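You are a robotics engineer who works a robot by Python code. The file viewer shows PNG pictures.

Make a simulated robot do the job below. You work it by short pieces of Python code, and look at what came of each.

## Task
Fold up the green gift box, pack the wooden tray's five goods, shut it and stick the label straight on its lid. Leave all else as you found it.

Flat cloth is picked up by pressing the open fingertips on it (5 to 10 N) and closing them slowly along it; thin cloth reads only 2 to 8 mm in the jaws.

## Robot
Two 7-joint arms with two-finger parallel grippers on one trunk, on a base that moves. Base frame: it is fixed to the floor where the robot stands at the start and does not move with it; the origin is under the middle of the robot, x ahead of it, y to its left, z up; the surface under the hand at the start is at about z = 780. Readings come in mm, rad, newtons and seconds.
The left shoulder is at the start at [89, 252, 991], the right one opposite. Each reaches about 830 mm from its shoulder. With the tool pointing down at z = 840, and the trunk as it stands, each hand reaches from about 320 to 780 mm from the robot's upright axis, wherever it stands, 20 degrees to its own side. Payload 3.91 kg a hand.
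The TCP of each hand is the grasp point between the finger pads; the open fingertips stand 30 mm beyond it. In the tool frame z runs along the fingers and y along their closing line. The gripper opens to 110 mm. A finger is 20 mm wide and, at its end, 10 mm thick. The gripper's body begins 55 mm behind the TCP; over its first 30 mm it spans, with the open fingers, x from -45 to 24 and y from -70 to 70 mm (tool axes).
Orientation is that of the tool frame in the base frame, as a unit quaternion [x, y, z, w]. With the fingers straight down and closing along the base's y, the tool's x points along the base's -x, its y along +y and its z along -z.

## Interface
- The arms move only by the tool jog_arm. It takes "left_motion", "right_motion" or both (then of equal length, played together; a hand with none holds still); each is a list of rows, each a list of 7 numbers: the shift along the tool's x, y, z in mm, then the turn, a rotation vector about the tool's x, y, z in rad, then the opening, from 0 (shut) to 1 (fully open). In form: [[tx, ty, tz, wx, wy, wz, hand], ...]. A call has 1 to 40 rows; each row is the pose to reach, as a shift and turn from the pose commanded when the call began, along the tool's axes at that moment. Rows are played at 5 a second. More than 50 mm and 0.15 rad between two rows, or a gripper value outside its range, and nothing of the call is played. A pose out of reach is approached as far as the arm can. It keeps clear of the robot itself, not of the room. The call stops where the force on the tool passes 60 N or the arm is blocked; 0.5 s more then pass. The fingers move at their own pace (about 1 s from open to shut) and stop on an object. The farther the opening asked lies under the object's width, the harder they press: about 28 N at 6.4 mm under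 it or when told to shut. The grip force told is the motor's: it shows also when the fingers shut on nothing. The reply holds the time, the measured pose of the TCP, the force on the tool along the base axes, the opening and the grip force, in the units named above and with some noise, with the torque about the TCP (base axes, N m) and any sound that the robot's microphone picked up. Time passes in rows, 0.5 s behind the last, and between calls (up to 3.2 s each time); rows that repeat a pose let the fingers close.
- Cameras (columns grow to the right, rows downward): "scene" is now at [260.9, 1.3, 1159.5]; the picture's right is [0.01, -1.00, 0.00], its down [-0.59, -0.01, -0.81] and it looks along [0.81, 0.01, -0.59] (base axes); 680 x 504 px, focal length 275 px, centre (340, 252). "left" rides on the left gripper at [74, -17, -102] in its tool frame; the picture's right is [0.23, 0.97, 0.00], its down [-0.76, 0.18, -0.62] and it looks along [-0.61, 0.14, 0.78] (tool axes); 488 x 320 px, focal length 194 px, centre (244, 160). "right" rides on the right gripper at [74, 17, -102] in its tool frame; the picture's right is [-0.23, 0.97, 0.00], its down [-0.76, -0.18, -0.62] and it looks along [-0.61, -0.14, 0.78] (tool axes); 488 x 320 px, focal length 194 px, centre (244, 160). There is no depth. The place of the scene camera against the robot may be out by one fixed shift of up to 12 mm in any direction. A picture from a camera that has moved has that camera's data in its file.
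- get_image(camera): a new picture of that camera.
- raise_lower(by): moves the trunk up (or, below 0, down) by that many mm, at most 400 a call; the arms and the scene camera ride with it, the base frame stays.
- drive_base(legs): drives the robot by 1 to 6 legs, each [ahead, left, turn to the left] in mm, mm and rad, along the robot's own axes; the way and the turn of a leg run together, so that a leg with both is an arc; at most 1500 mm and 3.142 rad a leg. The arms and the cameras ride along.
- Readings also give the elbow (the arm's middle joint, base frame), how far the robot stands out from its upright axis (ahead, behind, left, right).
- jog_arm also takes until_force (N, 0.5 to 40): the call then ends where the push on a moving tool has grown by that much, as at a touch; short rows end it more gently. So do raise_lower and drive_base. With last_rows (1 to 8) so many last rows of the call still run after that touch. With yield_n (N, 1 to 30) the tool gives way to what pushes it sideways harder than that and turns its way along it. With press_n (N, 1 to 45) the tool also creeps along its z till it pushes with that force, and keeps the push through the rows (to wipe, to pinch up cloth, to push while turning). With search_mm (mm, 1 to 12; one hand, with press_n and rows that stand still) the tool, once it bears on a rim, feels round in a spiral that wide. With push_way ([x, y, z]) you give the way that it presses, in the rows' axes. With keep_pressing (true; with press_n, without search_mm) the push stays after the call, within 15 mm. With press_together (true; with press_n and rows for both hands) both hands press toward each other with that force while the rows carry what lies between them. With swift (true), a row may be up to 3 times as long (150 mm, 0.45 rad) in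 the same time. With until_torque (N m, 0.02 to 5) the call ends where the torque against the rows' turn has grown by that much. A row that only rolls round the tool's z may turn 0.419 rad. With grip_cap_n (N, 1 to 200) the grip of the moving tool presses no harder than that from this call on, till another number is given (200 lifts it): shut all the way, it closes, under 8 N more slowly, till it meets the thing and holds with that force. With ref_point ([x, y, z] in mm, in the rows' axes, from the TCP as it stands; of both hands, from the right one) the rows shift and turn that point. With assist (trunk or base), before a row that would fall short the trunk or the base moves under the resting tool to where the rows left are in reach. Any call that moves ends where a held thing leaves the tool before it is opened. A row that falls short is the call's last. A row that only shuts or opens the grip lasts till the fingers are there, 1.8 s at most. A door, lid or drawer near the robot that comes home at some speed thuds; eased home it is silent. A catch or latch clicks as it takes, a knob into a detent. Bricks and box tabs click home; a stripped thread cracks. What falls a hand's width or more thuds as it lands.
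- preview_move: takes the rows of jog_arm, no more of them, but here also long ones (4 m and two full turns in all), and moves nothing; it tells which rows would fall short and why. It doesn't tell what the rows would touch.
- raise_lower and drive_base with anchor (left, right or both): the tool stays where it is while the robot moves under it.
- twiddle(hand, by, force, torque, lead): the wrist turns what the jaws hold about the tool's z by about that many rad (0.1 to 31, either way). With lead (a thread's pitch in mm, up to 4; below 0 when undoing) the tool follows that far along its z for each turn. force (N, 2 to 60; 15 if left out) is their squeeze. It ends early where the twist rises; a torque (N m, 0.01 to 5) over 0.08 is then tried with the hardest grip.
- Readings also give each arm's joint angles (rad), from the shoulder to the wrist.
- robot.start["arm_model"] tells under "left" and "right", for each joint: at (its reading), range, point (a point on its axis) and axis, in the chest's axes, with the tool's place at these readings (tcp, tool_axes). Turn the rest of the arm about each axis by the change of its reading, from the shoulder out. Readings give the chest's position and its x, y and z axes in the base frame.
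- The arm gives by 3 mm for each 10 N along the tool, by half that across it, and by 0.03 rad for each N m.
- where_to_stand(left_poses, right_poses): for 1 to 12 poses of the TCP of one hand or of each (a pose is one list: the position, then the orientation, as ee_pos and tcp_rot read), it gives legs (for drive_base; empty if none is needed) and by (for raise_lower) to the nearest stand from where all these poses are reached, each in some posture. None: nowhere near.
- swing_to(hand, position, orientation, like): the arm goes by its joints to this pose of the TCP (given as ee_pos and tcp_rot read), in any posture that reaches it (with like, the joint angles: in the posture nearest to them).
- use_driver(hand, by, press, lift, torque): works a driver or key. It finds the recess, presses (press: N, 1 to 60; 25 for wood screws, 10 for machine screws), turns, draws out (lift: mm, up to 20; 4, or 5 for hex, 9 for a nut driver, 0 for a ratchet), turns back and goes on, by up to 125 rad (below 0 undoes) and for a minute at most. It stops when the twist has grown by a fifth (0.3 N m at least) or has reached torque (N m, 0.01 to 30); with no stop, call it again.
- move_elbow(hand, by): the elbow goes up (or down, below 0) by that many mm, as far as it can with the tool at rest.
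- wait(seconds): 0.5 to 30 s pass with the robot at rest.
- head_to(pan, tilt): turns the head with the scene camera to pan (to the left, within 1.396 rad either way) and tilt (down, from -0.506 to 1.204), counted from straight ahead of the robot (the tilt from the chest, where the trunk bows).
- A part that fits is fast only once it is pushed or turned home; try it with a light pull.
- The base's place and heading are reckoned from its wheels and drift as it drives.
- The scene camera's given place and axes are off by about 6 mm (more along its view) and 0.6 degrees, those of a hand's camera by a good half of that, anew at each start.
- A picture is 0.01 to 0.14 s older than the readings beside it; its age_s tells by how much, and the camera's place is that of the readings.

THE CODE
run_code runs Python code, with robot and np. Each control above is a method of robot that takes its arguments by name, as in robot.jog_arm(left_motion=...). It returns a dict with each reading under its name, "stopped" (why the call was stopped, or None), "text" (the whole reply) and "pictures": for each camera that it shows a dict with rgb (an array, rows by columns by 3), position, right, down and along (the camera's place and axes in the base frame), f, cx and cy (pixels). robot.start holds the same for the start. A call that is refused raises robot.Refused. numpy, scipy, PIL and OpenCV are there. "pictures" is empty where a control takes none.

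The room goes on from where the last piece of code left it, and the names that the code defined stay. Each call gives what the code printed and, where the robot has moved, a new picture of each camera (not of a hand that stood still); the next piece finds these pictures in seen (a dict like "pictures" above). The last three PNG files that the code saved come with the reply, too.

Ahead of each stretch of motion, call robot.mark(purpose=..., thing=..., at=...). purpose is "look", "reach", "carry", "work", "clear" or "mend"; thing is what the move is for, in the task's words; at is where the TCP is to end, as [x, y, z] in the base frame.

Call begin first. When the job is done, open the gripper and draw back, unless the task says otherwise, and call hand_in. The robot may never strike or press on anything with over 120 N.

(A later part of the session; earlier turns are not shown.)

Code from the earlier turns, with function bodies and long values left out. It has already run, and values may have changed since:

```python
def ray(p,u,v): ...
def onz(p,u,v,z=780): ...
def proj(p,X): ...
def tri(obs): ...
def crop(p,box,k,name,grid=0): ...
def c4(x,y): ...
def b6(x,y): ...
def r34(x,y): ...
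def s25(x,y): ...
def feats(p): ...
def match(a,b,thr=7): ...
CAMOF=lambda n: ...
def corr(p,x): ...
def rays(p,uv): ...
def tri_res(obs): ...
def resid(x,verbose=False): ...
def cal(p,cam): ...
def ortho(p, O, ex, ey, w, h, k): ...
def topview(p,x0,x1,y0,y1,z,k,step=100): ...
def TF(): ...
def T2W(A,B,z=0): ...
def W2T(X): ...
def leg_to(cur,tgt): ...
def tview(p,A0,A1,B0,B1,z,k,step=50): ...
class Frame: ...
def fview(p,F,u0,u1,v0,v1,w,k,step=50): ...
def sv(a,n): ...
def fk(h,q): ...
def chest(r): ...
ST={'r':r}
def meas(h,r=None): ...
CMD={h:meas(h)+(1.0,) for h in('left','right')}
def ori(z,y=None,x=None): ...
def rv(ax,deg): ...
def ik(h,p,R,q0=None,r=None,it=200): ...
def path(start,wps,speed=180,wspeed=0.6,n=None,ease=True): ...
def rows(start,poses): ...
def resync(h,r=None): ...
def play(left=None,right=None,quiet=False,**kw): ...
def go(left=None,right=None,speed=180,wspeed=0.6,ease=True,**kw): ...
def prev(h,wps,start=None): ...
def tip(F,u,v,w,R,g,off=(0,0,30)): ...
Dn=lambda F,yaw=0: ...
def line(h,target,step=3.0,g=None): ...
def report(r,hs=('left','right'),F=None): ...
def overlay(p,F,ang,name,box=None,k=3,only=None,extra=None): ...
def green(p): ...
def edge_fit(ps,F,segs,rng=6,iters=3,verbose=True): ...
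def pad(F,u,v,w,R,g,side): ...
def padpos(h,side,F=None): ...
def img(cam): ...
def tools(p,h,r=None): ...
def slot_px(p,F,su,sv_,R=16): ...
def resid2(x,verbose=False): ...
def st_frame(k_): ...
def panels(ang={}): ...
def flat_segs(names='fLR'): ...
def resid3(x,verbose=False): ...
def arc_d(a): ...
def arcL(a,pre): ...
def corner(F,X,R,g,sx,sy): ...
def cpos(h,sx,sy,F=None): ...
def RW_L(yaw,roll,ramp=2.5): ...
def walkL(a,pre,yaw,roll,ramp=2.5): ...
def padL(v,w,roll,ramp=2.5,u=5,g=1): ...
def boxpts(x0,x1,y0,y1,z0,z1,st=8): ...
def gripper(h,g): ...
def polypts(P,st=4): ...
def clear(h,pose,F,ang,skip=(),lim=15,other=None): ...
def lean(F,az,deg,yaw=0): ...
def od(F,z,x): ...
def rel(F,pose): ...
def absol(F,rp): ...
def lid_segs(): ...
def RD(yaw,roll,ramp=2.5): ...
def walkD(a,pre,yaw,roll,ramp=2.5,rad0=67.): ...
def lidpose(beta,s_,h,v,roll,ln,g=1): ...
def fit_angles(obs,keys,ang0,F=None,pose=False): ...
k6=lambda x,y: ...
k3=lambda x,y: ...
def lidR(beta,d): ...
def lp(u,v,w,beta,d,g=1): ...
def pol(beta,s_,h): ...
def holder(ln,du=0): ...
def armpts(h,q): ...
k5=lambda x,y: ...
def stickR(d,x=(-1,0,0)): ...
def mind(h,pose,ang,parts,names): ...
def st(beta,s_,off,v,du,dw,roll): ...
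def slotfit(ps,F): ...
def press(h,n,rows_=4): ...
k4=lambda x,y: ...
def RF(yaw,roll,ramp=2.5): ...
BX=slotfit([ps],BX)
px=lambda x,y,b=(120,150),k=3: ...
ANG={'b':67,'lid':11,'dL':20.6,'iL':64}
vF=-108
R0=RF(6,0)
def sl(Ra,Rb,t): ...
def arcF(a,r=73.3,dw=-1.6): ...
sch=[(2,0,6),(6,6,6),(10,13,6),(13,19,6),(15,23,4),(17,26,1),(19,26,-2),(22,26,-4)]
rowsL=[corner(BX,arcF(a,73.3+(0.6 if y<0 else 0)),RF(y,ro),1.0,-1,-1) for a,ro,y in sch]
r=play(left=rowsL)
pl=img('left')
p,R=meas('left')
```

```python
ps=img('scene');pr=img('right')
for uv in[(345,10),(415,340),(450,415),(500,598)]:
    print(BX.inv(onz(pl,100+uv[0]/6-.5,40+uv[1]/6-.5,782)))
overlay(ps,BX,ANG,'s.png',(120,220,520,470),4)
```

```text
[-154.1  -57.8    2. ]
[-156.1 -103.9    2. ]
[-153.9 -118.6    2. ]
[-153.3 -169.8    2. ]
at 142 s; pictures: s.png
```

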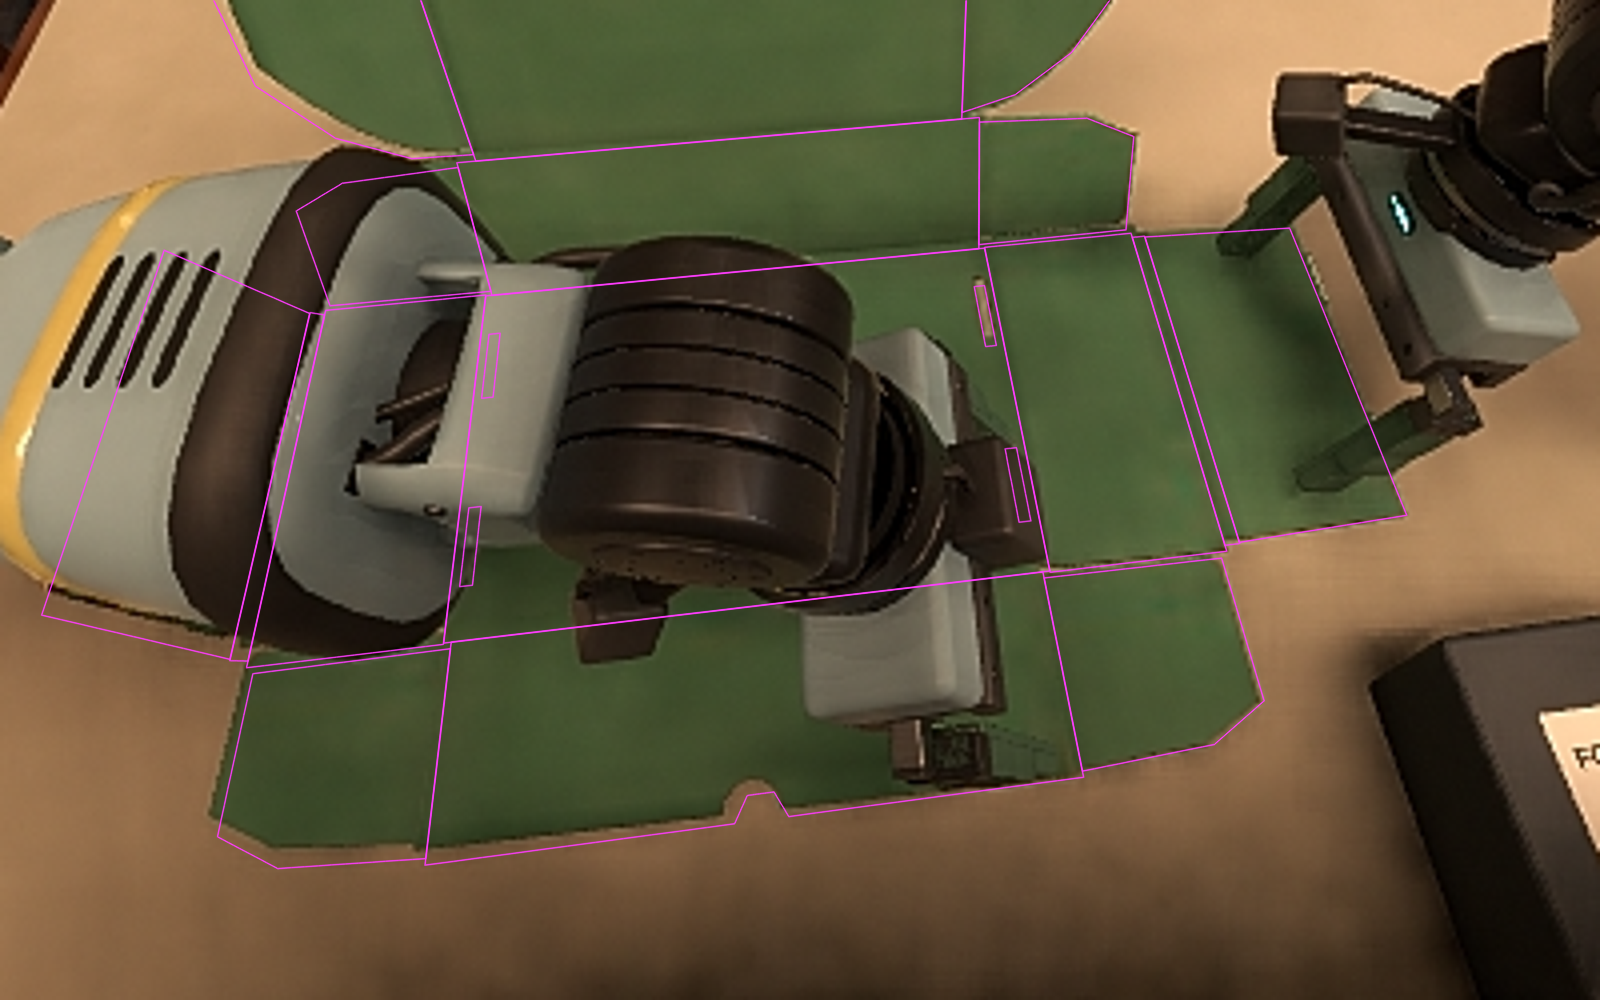

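```python
BX=edge_fit([ps],BX,flat_segs('fR'),rng=7)
for uv in[(345,10),(450,415),(500,598)]:
    print(BX.inv(onz(pl,100+uv[0]/6-.5,40+uv[1]/6-.5,782)))
report(ST['r'],['right'])
vF=-112
R0=RF(5,0)
robot.mark(purpose='mend',thing='front wall of the gift box',at=list(corner(BX,(-162,vF,0),R0,1.0,-1,-1)[0]))
r=go(left=[corner(BX,(-158,vF,22),RF(1,12),1.0,-1,-1),corner(BX,(-163,vF,7),R0,1.0,-1,-1)],speed=100,wspeed=0.6)
print(cpos('left',-1,-1))
r=play(left=line('left',corner(BX,(-163,vF,-5),R0,1.0,-1,-1),2.0),until_force=2.5)
print(cpos('left',-1,-1),cpos('left',1,-1),cpos('left',1,1))
pl=img('left');p,R=meas('left')
overlay(pl,BX,ANG,'l.png',(100,40,340,220),6,extra=[p+R@np.array([sx*9.5,-54.5,30.]) for sx in(-1,1)])
```

```text
fit 49 rms 0.86 T [ 282.3 1113.1  780. ] yaw 1.0
[-157.1  -59.7    2. ]
[-156.2 -120.4    2. ]
[-155.  -171.6    2. ]
 right: tcp[   1.1 -259.    33.3] tip[   1.2 -248.8    5.1] F[-4.4 -2.9 40.2] T[-0.02, 0.44, -0.23] w109.8 g0.0 q[1.69, 1.06, -1.56, 2.05, -1.67, 1.09, -0.62] elbT[ 110.9  547.9 1059.5]
  >> ['right_still pressing with: 40']
 left: tcp[-110.5  -98.2   40.8] tip[-109.3  -98.2   10.8] F[-0.2 -0.1 -0.1] T[0.01, -0.03, 0.01] w108.9 g0.1 q[1.69, 0.04, -1.64, 1.93, 1.16, -1.64, 0.41] elbT[ 235.6 1312.7 1001.6]
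  >> ['right_still pressing with: 40']
[-162.7 -112.3    8.6]
 left: tcp[-110.6  -97.5   33.6] tip[-109.4  -97.3    3.6] F[-0.6 -0.3 -0.3] T[-0.08, 0.02, 0.0] w109.0 g0.3 q[1.68, 0.04, -1.65, 1.92, 1.15, -1.63, 0.41] elbT[ 233.1 1313.8  999.8]
  >> ['right_still pressing with: 40', "stopped in row 6 (left hand): the force on the tool changed by as much as was asked; the commanded pose now lies on the row's line, as far along as the tool got"]
[-162.8 -111.3    1.3] [-164.4  -92.4    1.4] [-55.9 -83.2   6. ]
at 145 s; pictures: scene, left, l.png
```

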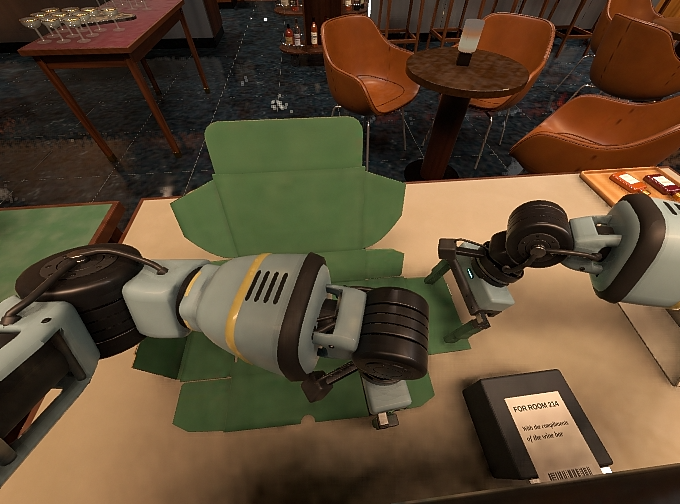

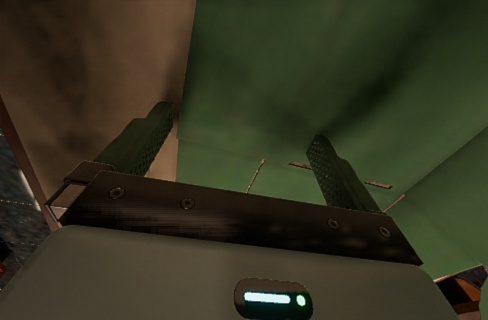

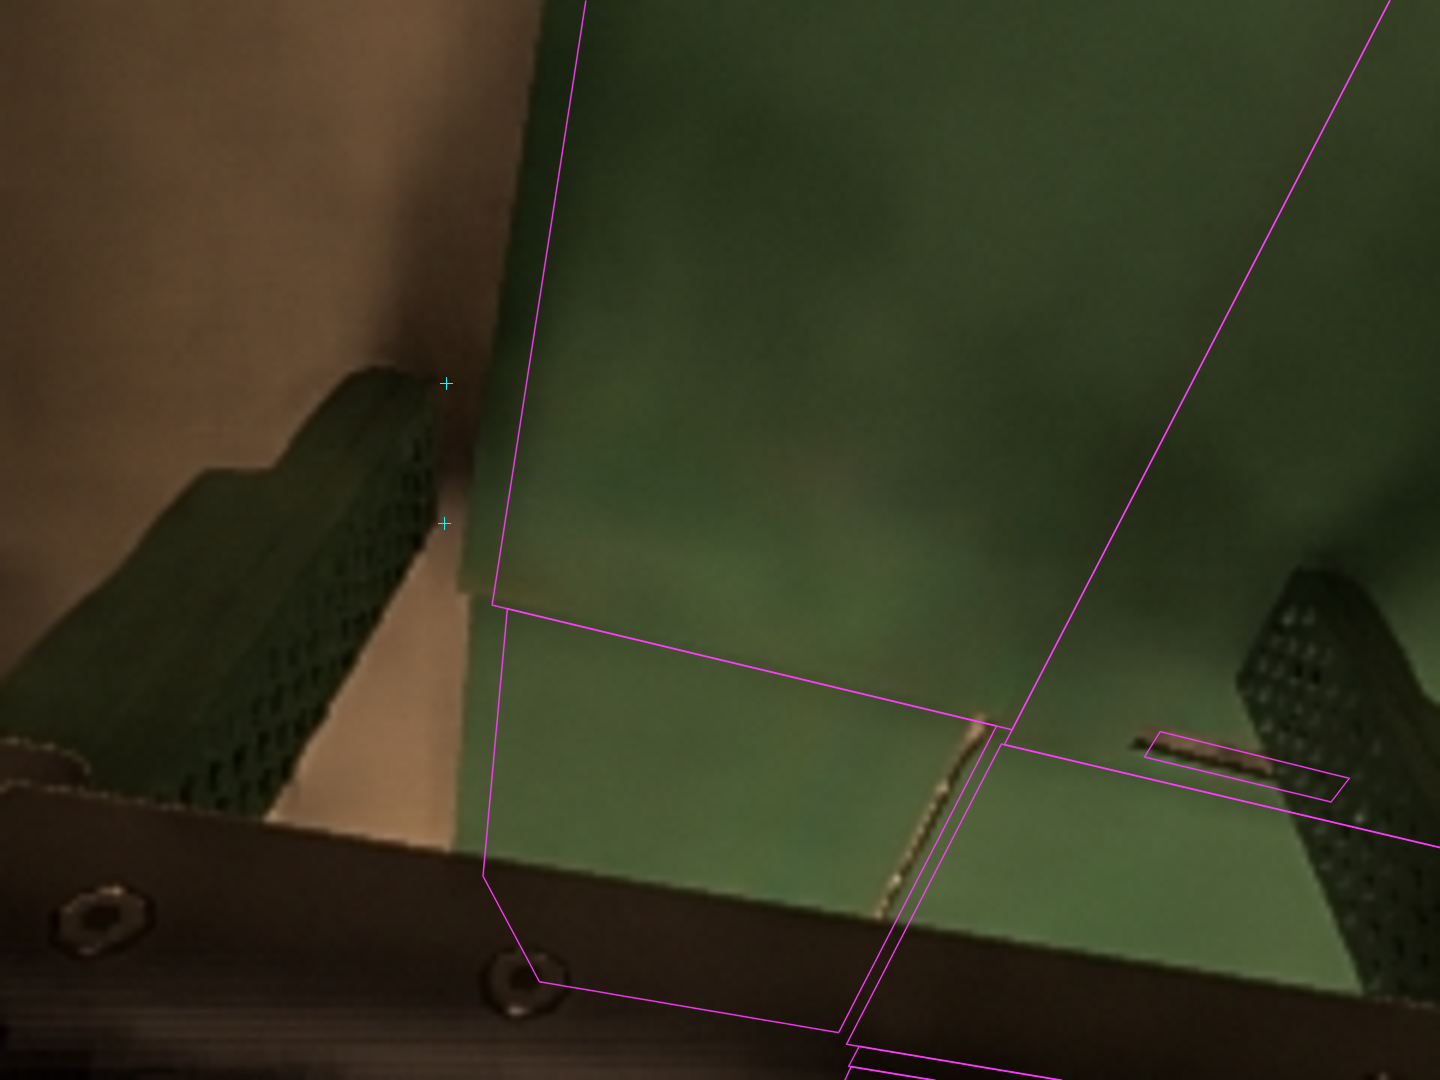

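```python
E0=dict(u=-155.2,w=-0.6,du=0.)
def arcF(a):
    a=np.radians(a);L=76.
    return (E0['u']+E0['du']+L*(1-np.cos(a)),vF,E0['w']+L*np.sin(a))
def FU(h='left'): return BX.R.T@np.array(ST['r'][h+'_ft_force'],float)
robot.mark(purpose='work',thing='fold up the front wall',at=list(corner(BX,arcF(8),R0,1.0,-1,-1)[0]))
r=play(left=line('left',corner(BX,arcF(0),R0,1.0,-1,-1),2.7))
print(cpos('left',-1,-1))
N=-FU()[0]
if 4.5<N<10:
    E0['du']+=(7-N)/2
    r=play(left=[corner(BX,arcF(a),RF(5,ro),1.0,-1,-1) for a,ro in[(1,0),(3,0),(5,1),(7,3),(8,5)]])
    print(cpos('left',-1,-1))
pl=img('left');p,R=meas('left')
overlay(pl,BX,dict(ANG,f=7),'l.png',(100,40,340,220),6,extra=[p+R@np.array([sx*9.5,-54.5,30.]) for sx in(-1,1)])
```

```text
left: tcp[-106.1  -98.2   33. ] tip[-105.2  -98.3    3. ] F[-8.   2.1  2.8] T[-0.01, 0.39, -0.17] w110.0 g2.9 q[1.68, 0.05, -1.64, 1.91, 1.15, -1.62, 0.38] elbT[ 233.2 1316.4  998.6]
  >> ['right_still pressing with: 40']
[-159.3 -112.     1.3]
 left: tcp[-105.7  -94.1   41. ] tip[-104.4  -96.7   11.1] F[-8.1 -0.2 -1.5] T[0.02, 0.15, -0.13] w110.0 g3.1 q[1.67, 0.1, -1.62, 1.98, 1.12, -1.57, 0.39] elbT[ 231.5 1332.3  998.4]
  >> ['right_still pressing with: 40']
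[-158.4 -110.8   10. ]
at 147 s; pictures: scene, left, l.png
```

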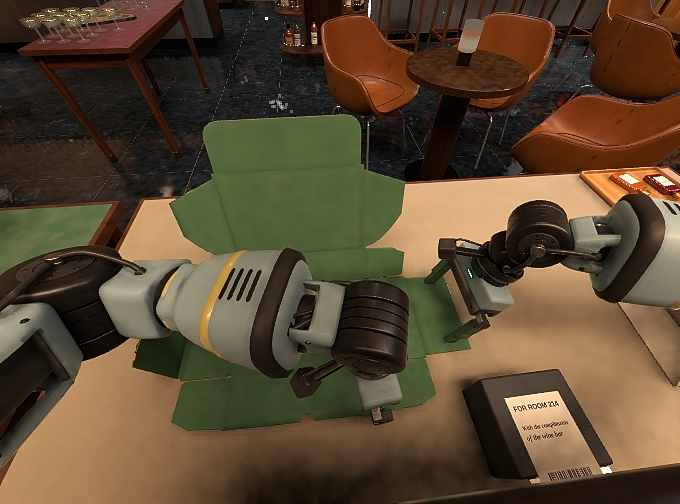

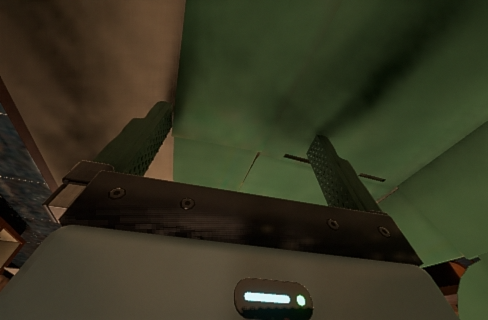

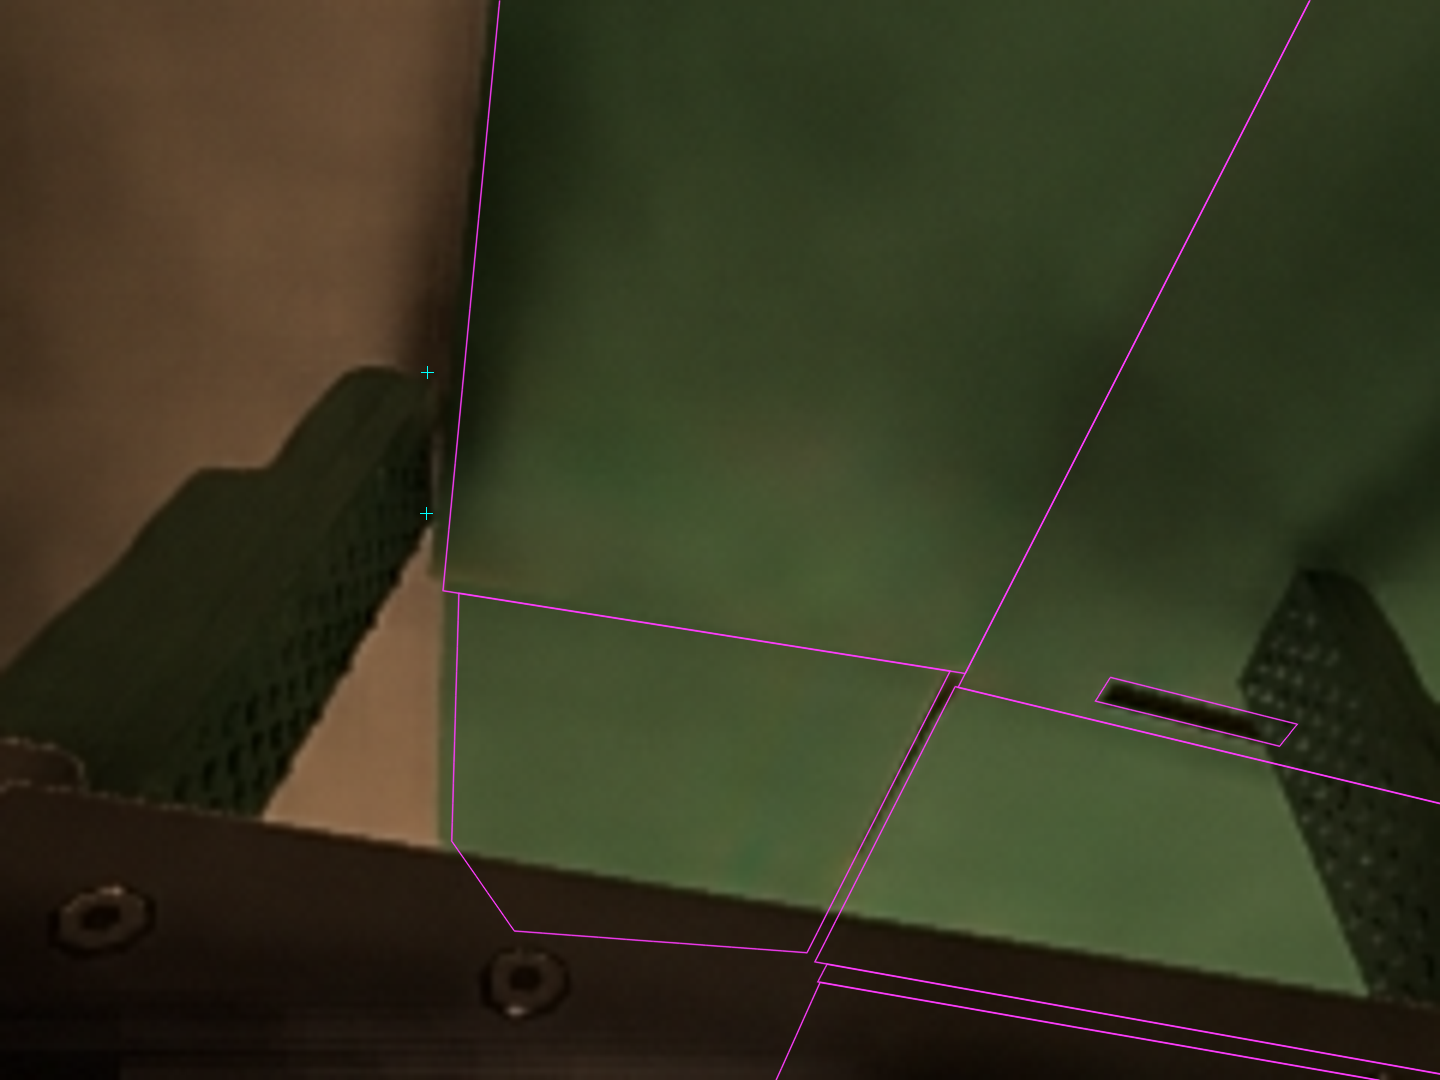

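```python
def stage(sch,ddu=0.):
    rows_=[]
    for a,ro,y in sch:
        E0['du']+=ddu/len(sch);rows_.append(corner(BX,arcF(a),RF(y,ro),1.0,-1,-1))
    r=play(left=rows_);print('   ',cpos('left',-1,-1),cpos('left',1,-1),E0);return -FU()[0]
N=stage([(8.5,8,5),(9,11,5),(9.5,14,5),(10,16,4)],0.3)
if N>3:
    N=stage([(10.5,19,3),(11,21,1),(11.5,23,-1),(12,24,-3)],np.clip((7.5-N)/2,-1,2)-0.3)
pl=img('left');p,R=meas('left')
overlay(pl,BX,dict(ANG,f=11),'l.png',(100,40,340,220),6,extra=[p+R@np.array([sx*9.5,-54.5,30.]) for sx in(-1,1)])
```

```text
left: tcp[-105.8  -90.6   40.2] tip[-104.   -98.8   11.4] F[-7.4  0.8 -2.2] T[0.06, 0.11, -0.13] w110.0 g3.1 q[1.62, 0.23, -1.6, 2.09, 1.0, -1.42, 0.35] elbT[ 223.5 1374.8  984. ]
  >> ['right_still pressing with: 40']
    [-158.3 -111.9   11.8] [-159.4  -93.7    6.5] {'u': -155.2, 'w': -0.6, 'du': np.float64(-0.19762188409629533)}
 left: tcp[-98.2 -93.6  40.8] tip[ -97.4 -105.9   13.4] F[-0.8  0.3  0.5] T[0.01, 0.03, 0.0] w109.0 g0.1 q[1.59, 0.31, -1.58, 2.11, 1.0, -1.26, 0.19] elbT[ 215.3 1402.   980.7]
  >> ['right_still pressing with: 40']
    [-152.3 -112.8   15. ] [-151.4  -95.5    7.2] {'u': -155.2, 'w': -0.6, 'du': np.float64(-0.4262954651628248)}
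at 150 s; pictures: scene, left, l.png
```

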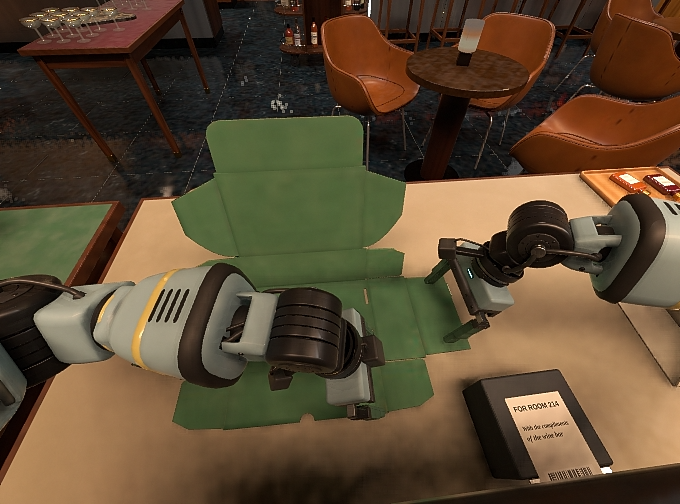

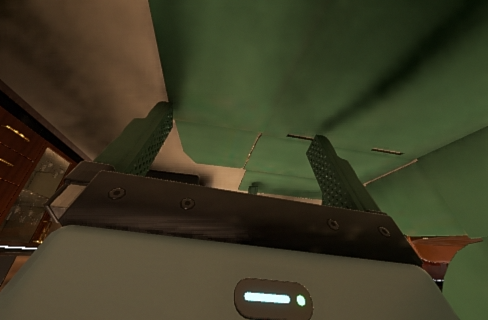

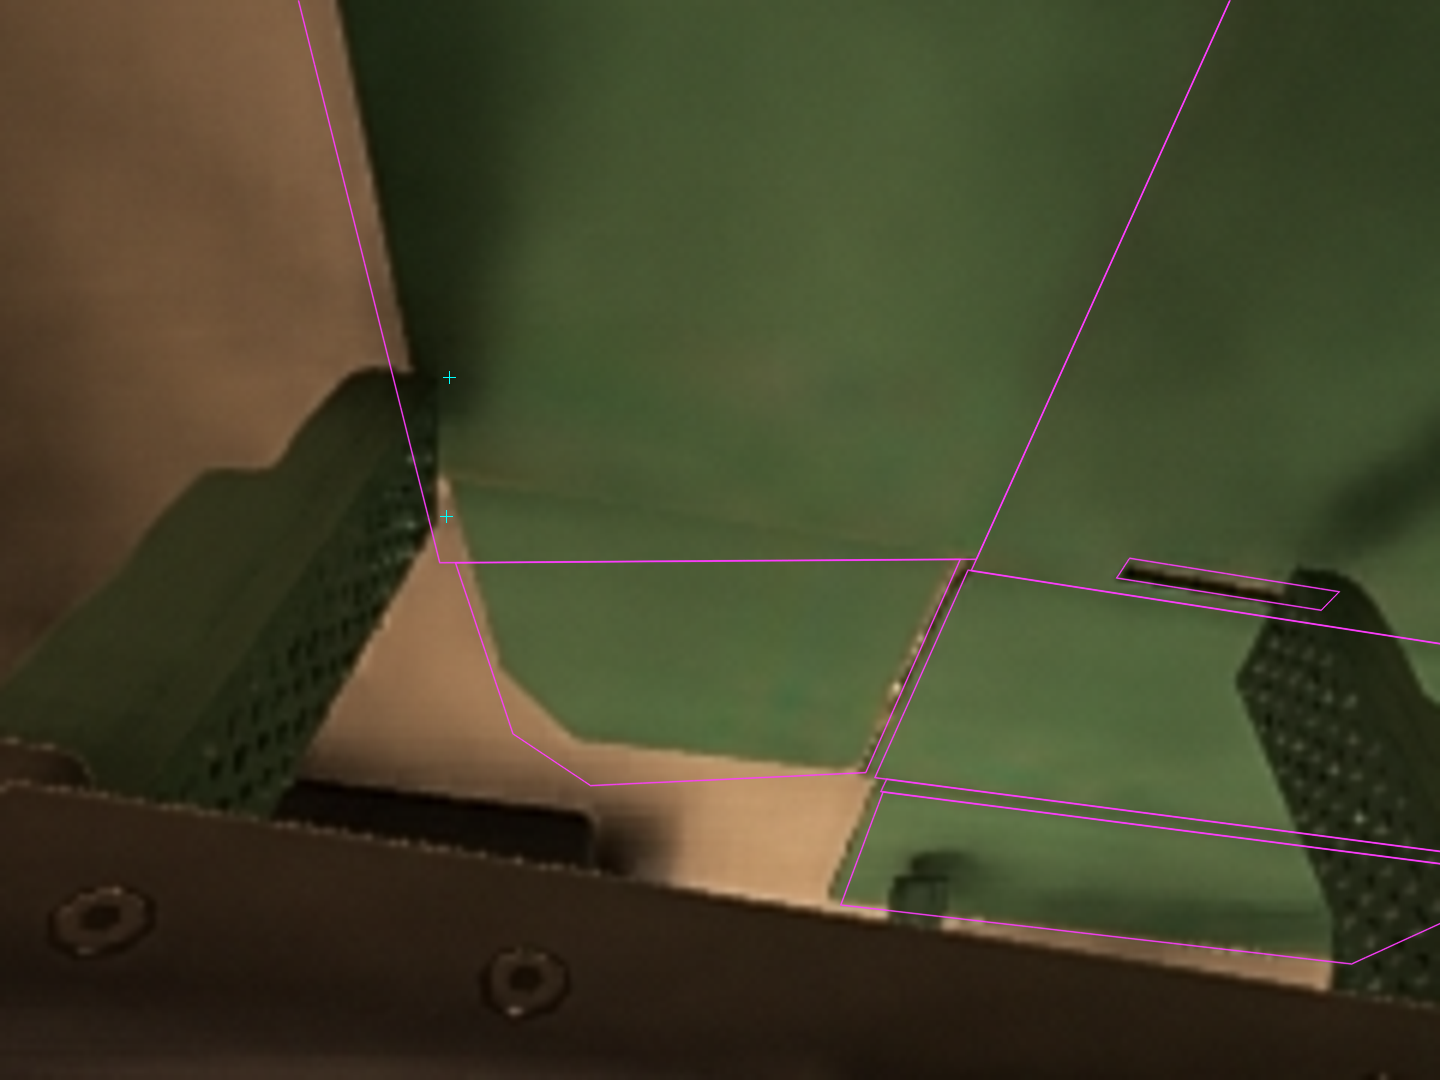

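```python
RH=lean(BX,-90,22,-90)
resync('right');pR,RR=meas('right')
gH=70/110
hold=tip(BX,33,-170,7.5,RH,gH)
wR=[(pR+[0,0,14],RR,1.0),tip(BX,20,-200,22,RH,0.75),tip(BX,33,-170,13,RH,gH)]
vF=-112;R0=RF(5,0)
wL=[corner(BX,(-158,vF,17),RF(1,12),1.0,-1,-1),corner(BX,(-163,vF,7),R0,1.0,-1,-1)]
print(clear('right',hold,BX,dict(ANG,f=138),lim=25,other=wL[-1]))
endR=RF(-3,25)
for X,g,R_ in [((-140,vF,45),1,R0),((-124,vF,48),.9,endR),((-78,vF,50),.7,endR),((-47,vF,40),.7,endR)]:
    print(X,clear('left',corner(BX,X,R_,g,-1,-1),BX,ANG,lim=20,other=hold))
prev('right',wR+[hold])
```

```text
['f-/efR:11', 'f+/ebR:3', 'f+/oR:2', 'f-/oR:2', 'f+/sR:21', 'f-/sR:21', 'f+/table:4', 'f-/table:4', 'hand:64']
(-140, -112, 45) ['hand:54']
(-124, -112, 48) ['hand:56']
(-78, -112, 50) ['hand:37']
(-47, -112, 40) ['hand:30']
right every row is in reach
at 150 s; pictures: scene
```

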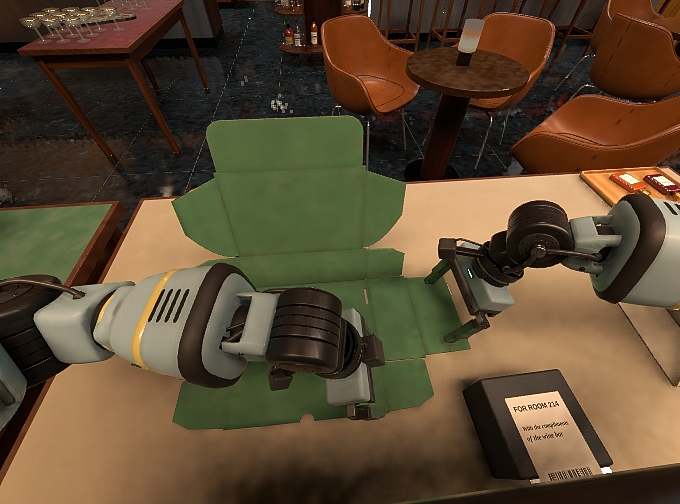

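```python
wR=[(pR+[0,0,14],RR,1.0),tip(BX,16,-205,22,RH,0.75),tip(BX,30,-168,14,RH,gH)]
robot.mark(purpose='mend',thing='hold the gift box nearer its front wall',at=list(tip(BX,30,-168,7,RH,gH)[0]))
r=go(right=wR,left=wL,speed=120,wspeed=0.5)
r=press('right',45,5)
pl=img('left');p,R=meas('left');print(cpos('left',-1,-1))
overlay(pl,BX,ANG,'l.png',(100,40,340,220),6,extra=[p+R@np.array([sx*9.5,-54.5,30.]) for sx in(-1,1)])
```

```text
!! off right 7.7 0.015
 left: tcp[-110.4  -97.9   38.8] tip[-109.   -97.9    8.8] F[-0.4  0.3  0.2] T[-0.01, -0.0, -0.02] w109.0 g0.2 q[1.69, 0.04, -1.65, 1.94, 1.15, -1.64, 0.42] elbT[ 234.7 1311.6 1005.2]
 right: tcp[  25.2 -181.1   36.1] tip[  25.1 -170.     8.2] F[-0.1  0.4  0.1] T[-0.01, 0.01, -0.01] w69.4 g0.1 q[1.69, 0.84, -1.53, 1.96, -1.7, 1.11, -0.51] elbT[ 163.2  600.1 1037.6]
 right: tcp[  27.5 -181.1   33.2] tip[  27.4 -169.8    5.4] F[-6.8 -6.1 44.8] T[-0.11, 0.48, -0.01] w69.7 g0.5 q[1.68, 0.83, -1.53, 1.94, -1.7, 1.1, -0.53] elbT[ 158.3  597.  1038.8]
  >> ['left_mean force: [0.25, 0.08, 0.05]', 'right_mean force: [-3.52, -3.46, 25.84]', 'right_still pressing with: 45']
[-163.5 -112.     6. ]
at 153 s; pictures: scene, right, left, l.png
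```

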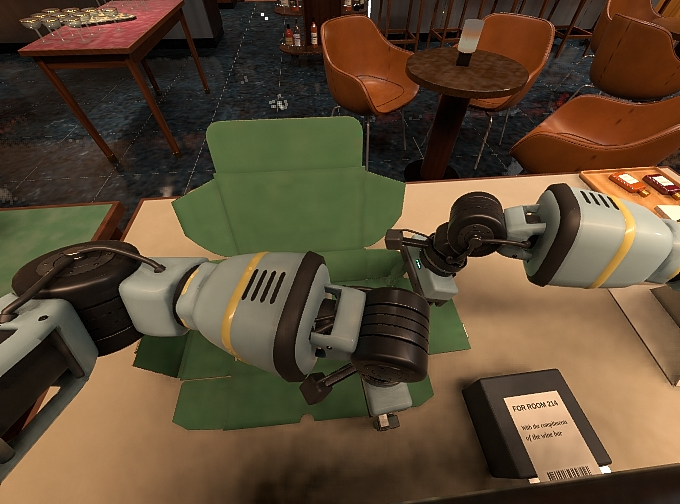

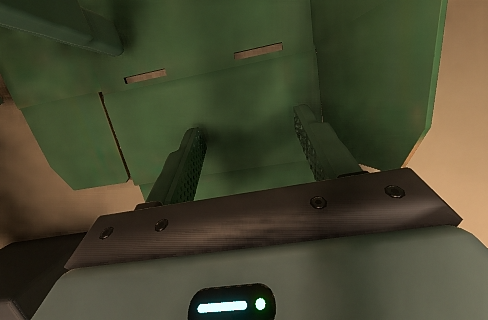

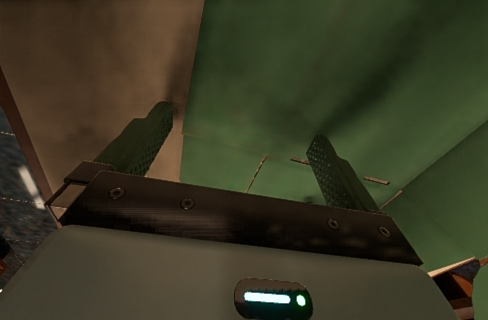

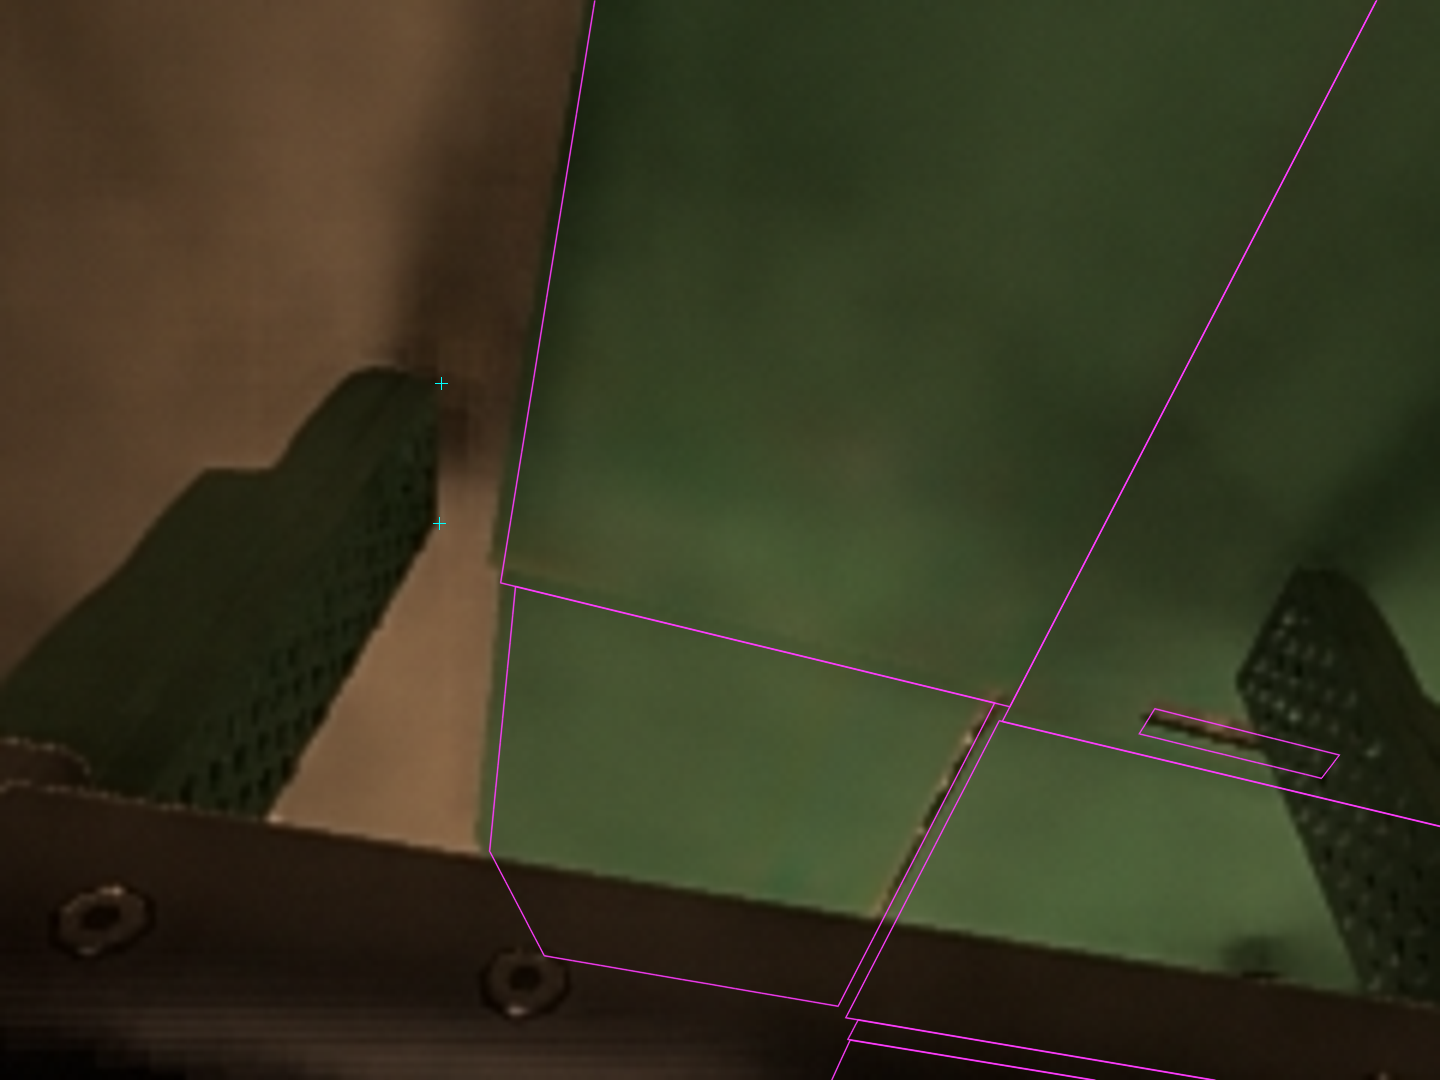

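```python
robot.mark(purpose='work',thing='fold up the front wall',at=list(corner(BX,(-145,vF,30),R0,1.0,-1,-1)[0]))
r=play(left=line('left',corner(BX,(-162,vF,-5),R0,1.0,-1,-1),2.0),until_force=2.5)
c=cpos('left',-1,-1);print(c)
E0=dict(u=-149.5,w=c[2]-2.8,du=0.)
r=play(left=line('left',corner(BX,arcF(0),R0,1.0,-1,-1),3.2))
print(cpos('left',-1,-1));report(r,['right'])
pl=img('left');p,R=meas('left')
overlay(pl,BX,ANG,'l.png',(100,40,340,220),6,extra=[p+R@np.array([sx*9.5,-54.5,30.]) for sx in(-1,1)])
```

```text
left: tcp[-111.2  -96.8   32.3] tip[-109.8  -96.9    2.3] F[-0.2 -0.   0.6] T[0.01, 0.03, 0.01] w109.0 g0.2 q[1.68, 0.05, -1.66, 1.93, 1.14, -1.62, 0.42] elbT[ 237.5 1316.8 1002. ]
  >> ['right_still pressing with: 45', "stopped in row 5 (left hand): the force on the tool changed by as much as was asked; the commanded pose now lies on the row's line, as far along as the tool got"]
[-163.2 -111.    -0.1]
 left: tcp[-104.3  -99.5   30.9] tip[-103.6  -99.3    0.9] F[-16.1   1.    2.5] T[0.04, 0.43, -0.23] w109.9 g2.9 q[1.68, 0.04, -1.65, 1.89, 1.17, -1.62, 0.36] elbT[ 237.9 1314.6 1003.5]
  >> ['right_still pressing with: 45']
[-157.7 -112.7   -0.5]
 right: tcp[  27.7 -181.    33.2] tip[  27.6 -169.6    5.4] F[-2.3 -5.9 42.9] T[-0.11, 0.63, -0.03] w69.7 g0.1 q[1.68, 0.83, -1.53, 1.94, -1.7, 1.1, -0.53] elbT[ 158.3  597.  1038.8]
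  >> ['right_still pressing with: 45']
at 156 s; pictures: scene, left, l.png
```

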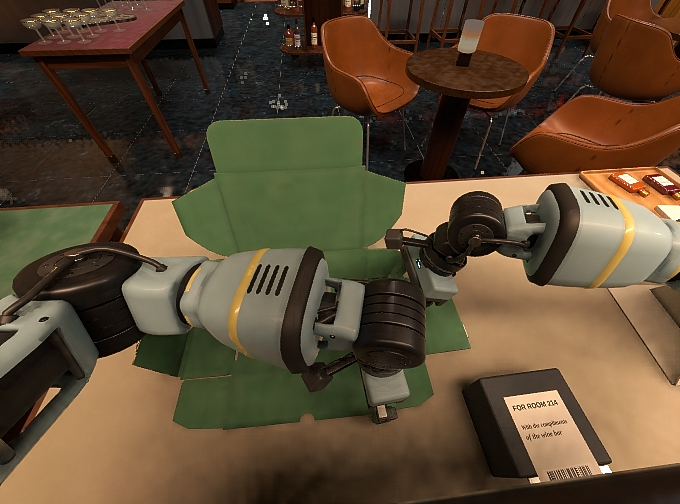

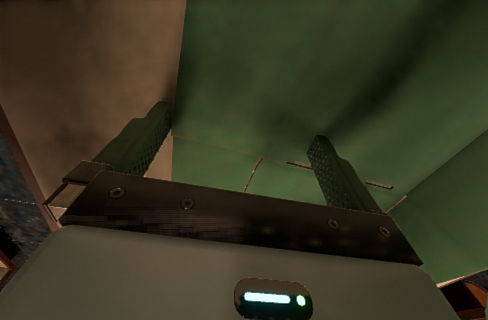

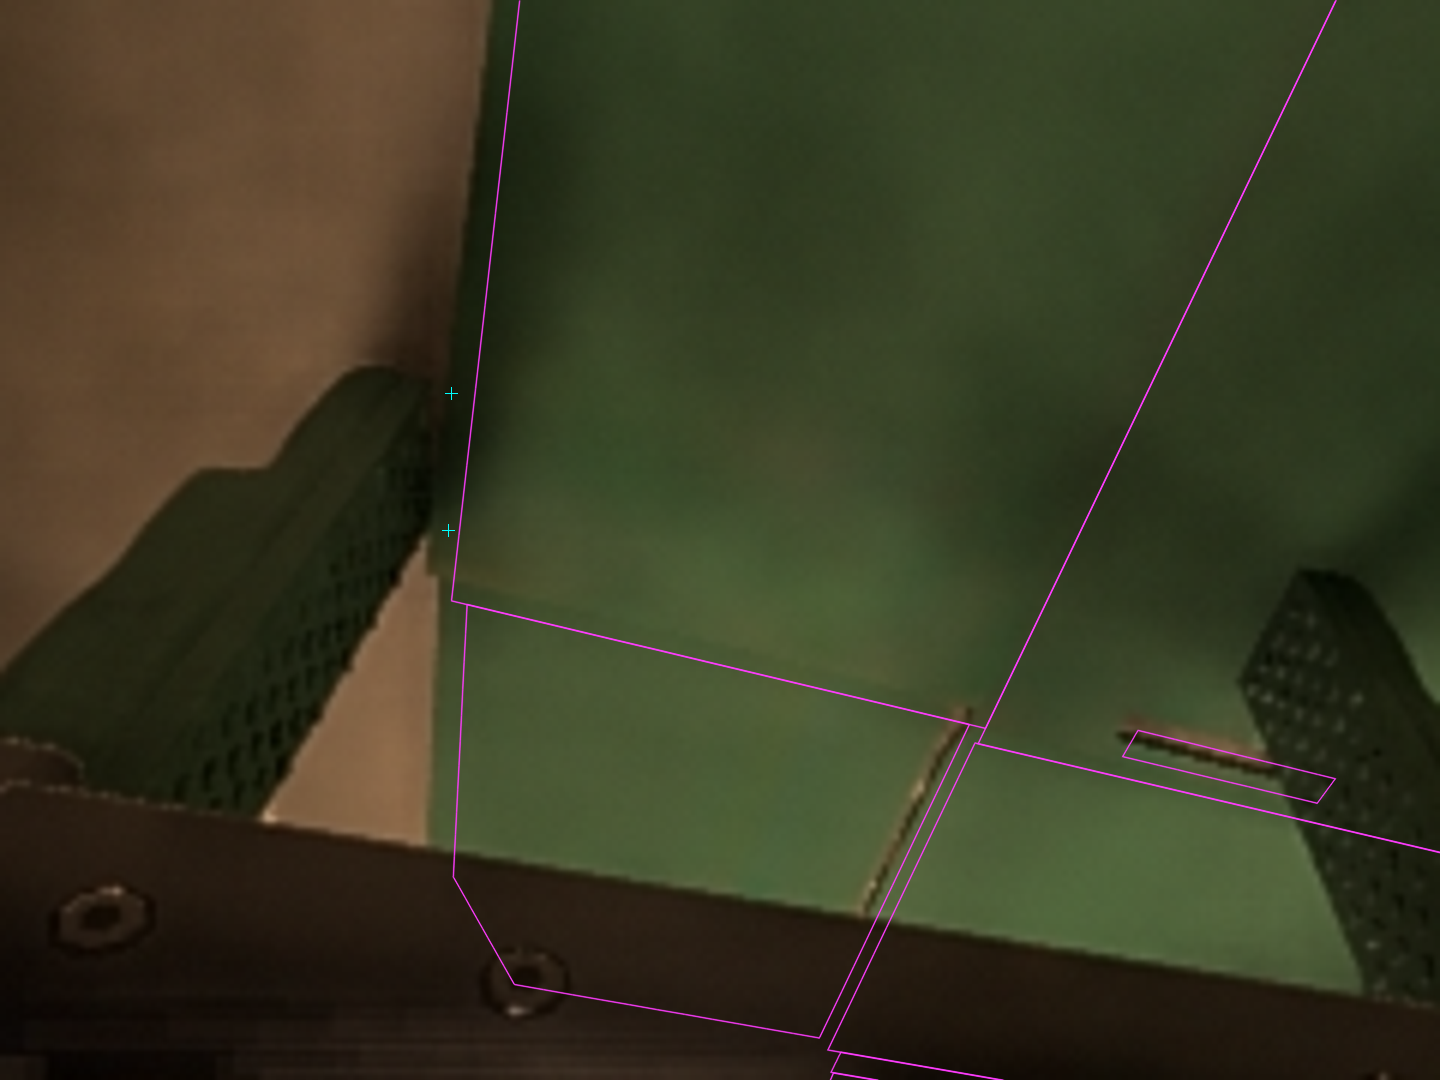

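```python
def arcF(a):
    pre=8.0-2.5*np.clip((a-15)/18,0,1)+E0['du'];a=np.radians(a);L=76.
    return (-81.5-(L-pre)*np.cos(a),vF,E0['w']+1.5*min(1,a/0.2)+(L-pre)*np.sin(a))
r=play(left=[corner(BX,arcF(a),R0,1.0,-1,-1) for a in(2,5,9,13,17,21,25,29,33)])
print(cpos('left',-1,-1),arcF(33))
pl=img('left');p,R=meas('left')
overlay(pl,BX,dict(ANG,f=31),'l.png',(100,40,340,220),6,extra=[p+R@np.array([sx*9.5,-54.5,30.]) for sx in(-1,1)])
```

```text
left: tcp[-92.1 -98.6  70. ] tip[-91.3 -98.3  40. ] F[-12.5   1.6   2.1] T[0.0, 0.51, -0.29] w109.9 g2.6 q[1.74, 0.05, -1.57, 1.9, 1.25, -1.67, 0.35] elbT[ 242.6 1313.5 1021.6]
  >> ['right_still pressing with: 45']
[-145.4 -111.5   38.5] (np.float64(-140.6262750401524), -112, np.float64(37.00727739844092))
at 159 s; pictures: scene, left, l.png
```

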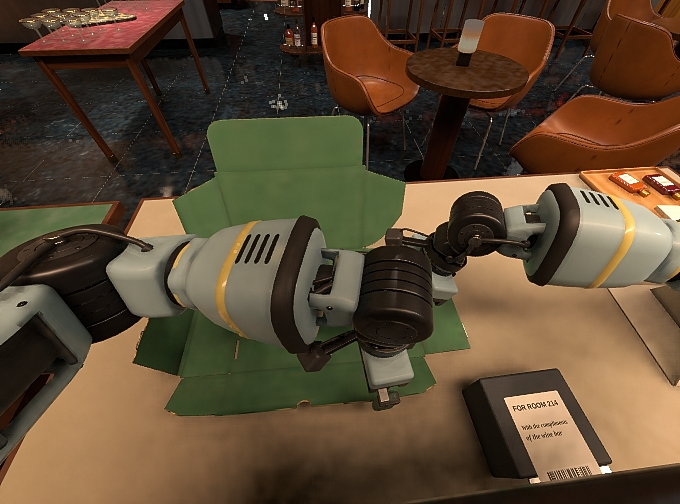

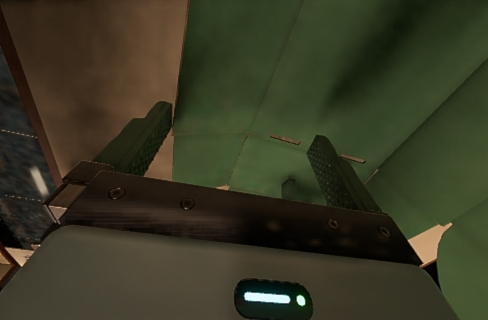

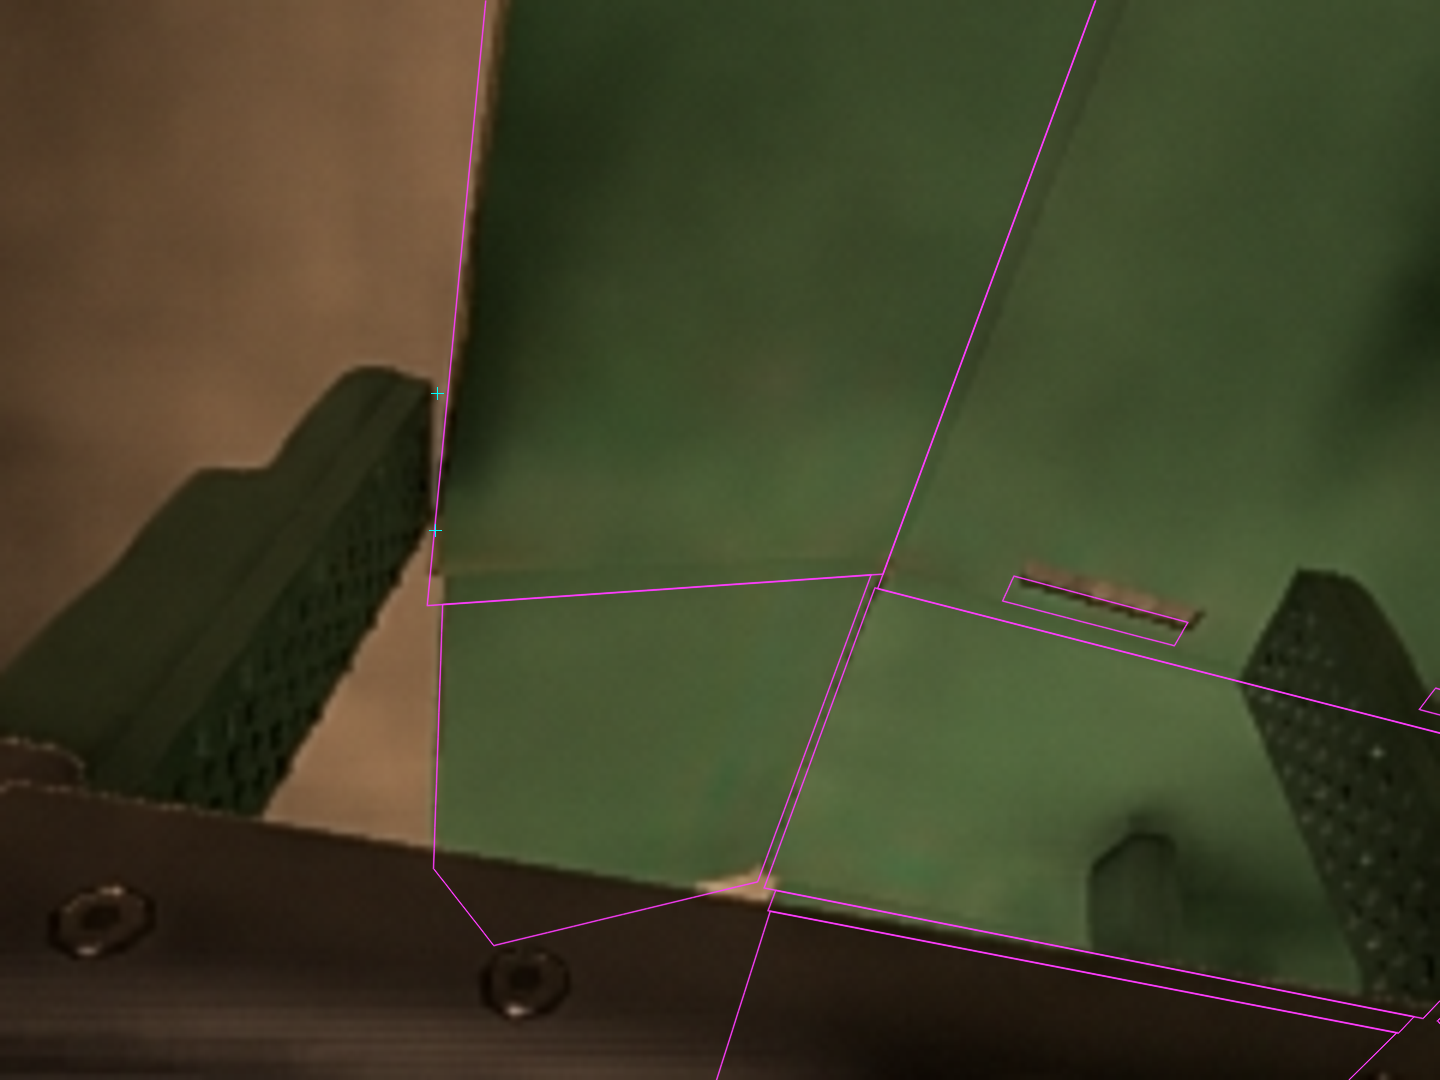

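```python
sch=[(35,3,5),(37,8,5),(39,13,4),(41,18,2),(42.5,22,0),(44,24,-3)]
r=play(left=[corner(BX,arcF(a),RF(y,ro),1.0,-1,-1) for a,ro,y in sch])
print(cpos('left',-1,-1),cpos('left',1,-1),arcF(44))
pl=img('left');p,R=meas('left')
overlay(pl,BX,dict(ANG,f=43),'l.png',(100,40,340,220),6,extra=[p+R@np.array([sx*9.5,-54.5,30.]) for sx in(-1,1)])
```

```text
left: tcp[-82.6 -95.2  75.1] tip[ -82.4 -107.4   47.7] F[-11.    0.9   3.6] T[0.04, 0.44, 0.01] w109.9 g2.6 q[1.63, 0.3, -1.49, 2.09, 1.11, -1.31, 0.13] elbT[ 219.5 1399.3  992.9]
  >> ['right_still pressing with: 45']
[-137.8 -113.7   50.1] [-136.8  -96.3   42.4] (np.float64(-132.2134559238749), -112, np.float64(47.58364054724082))
at 160 s; pictures: scene, left, l.png
```

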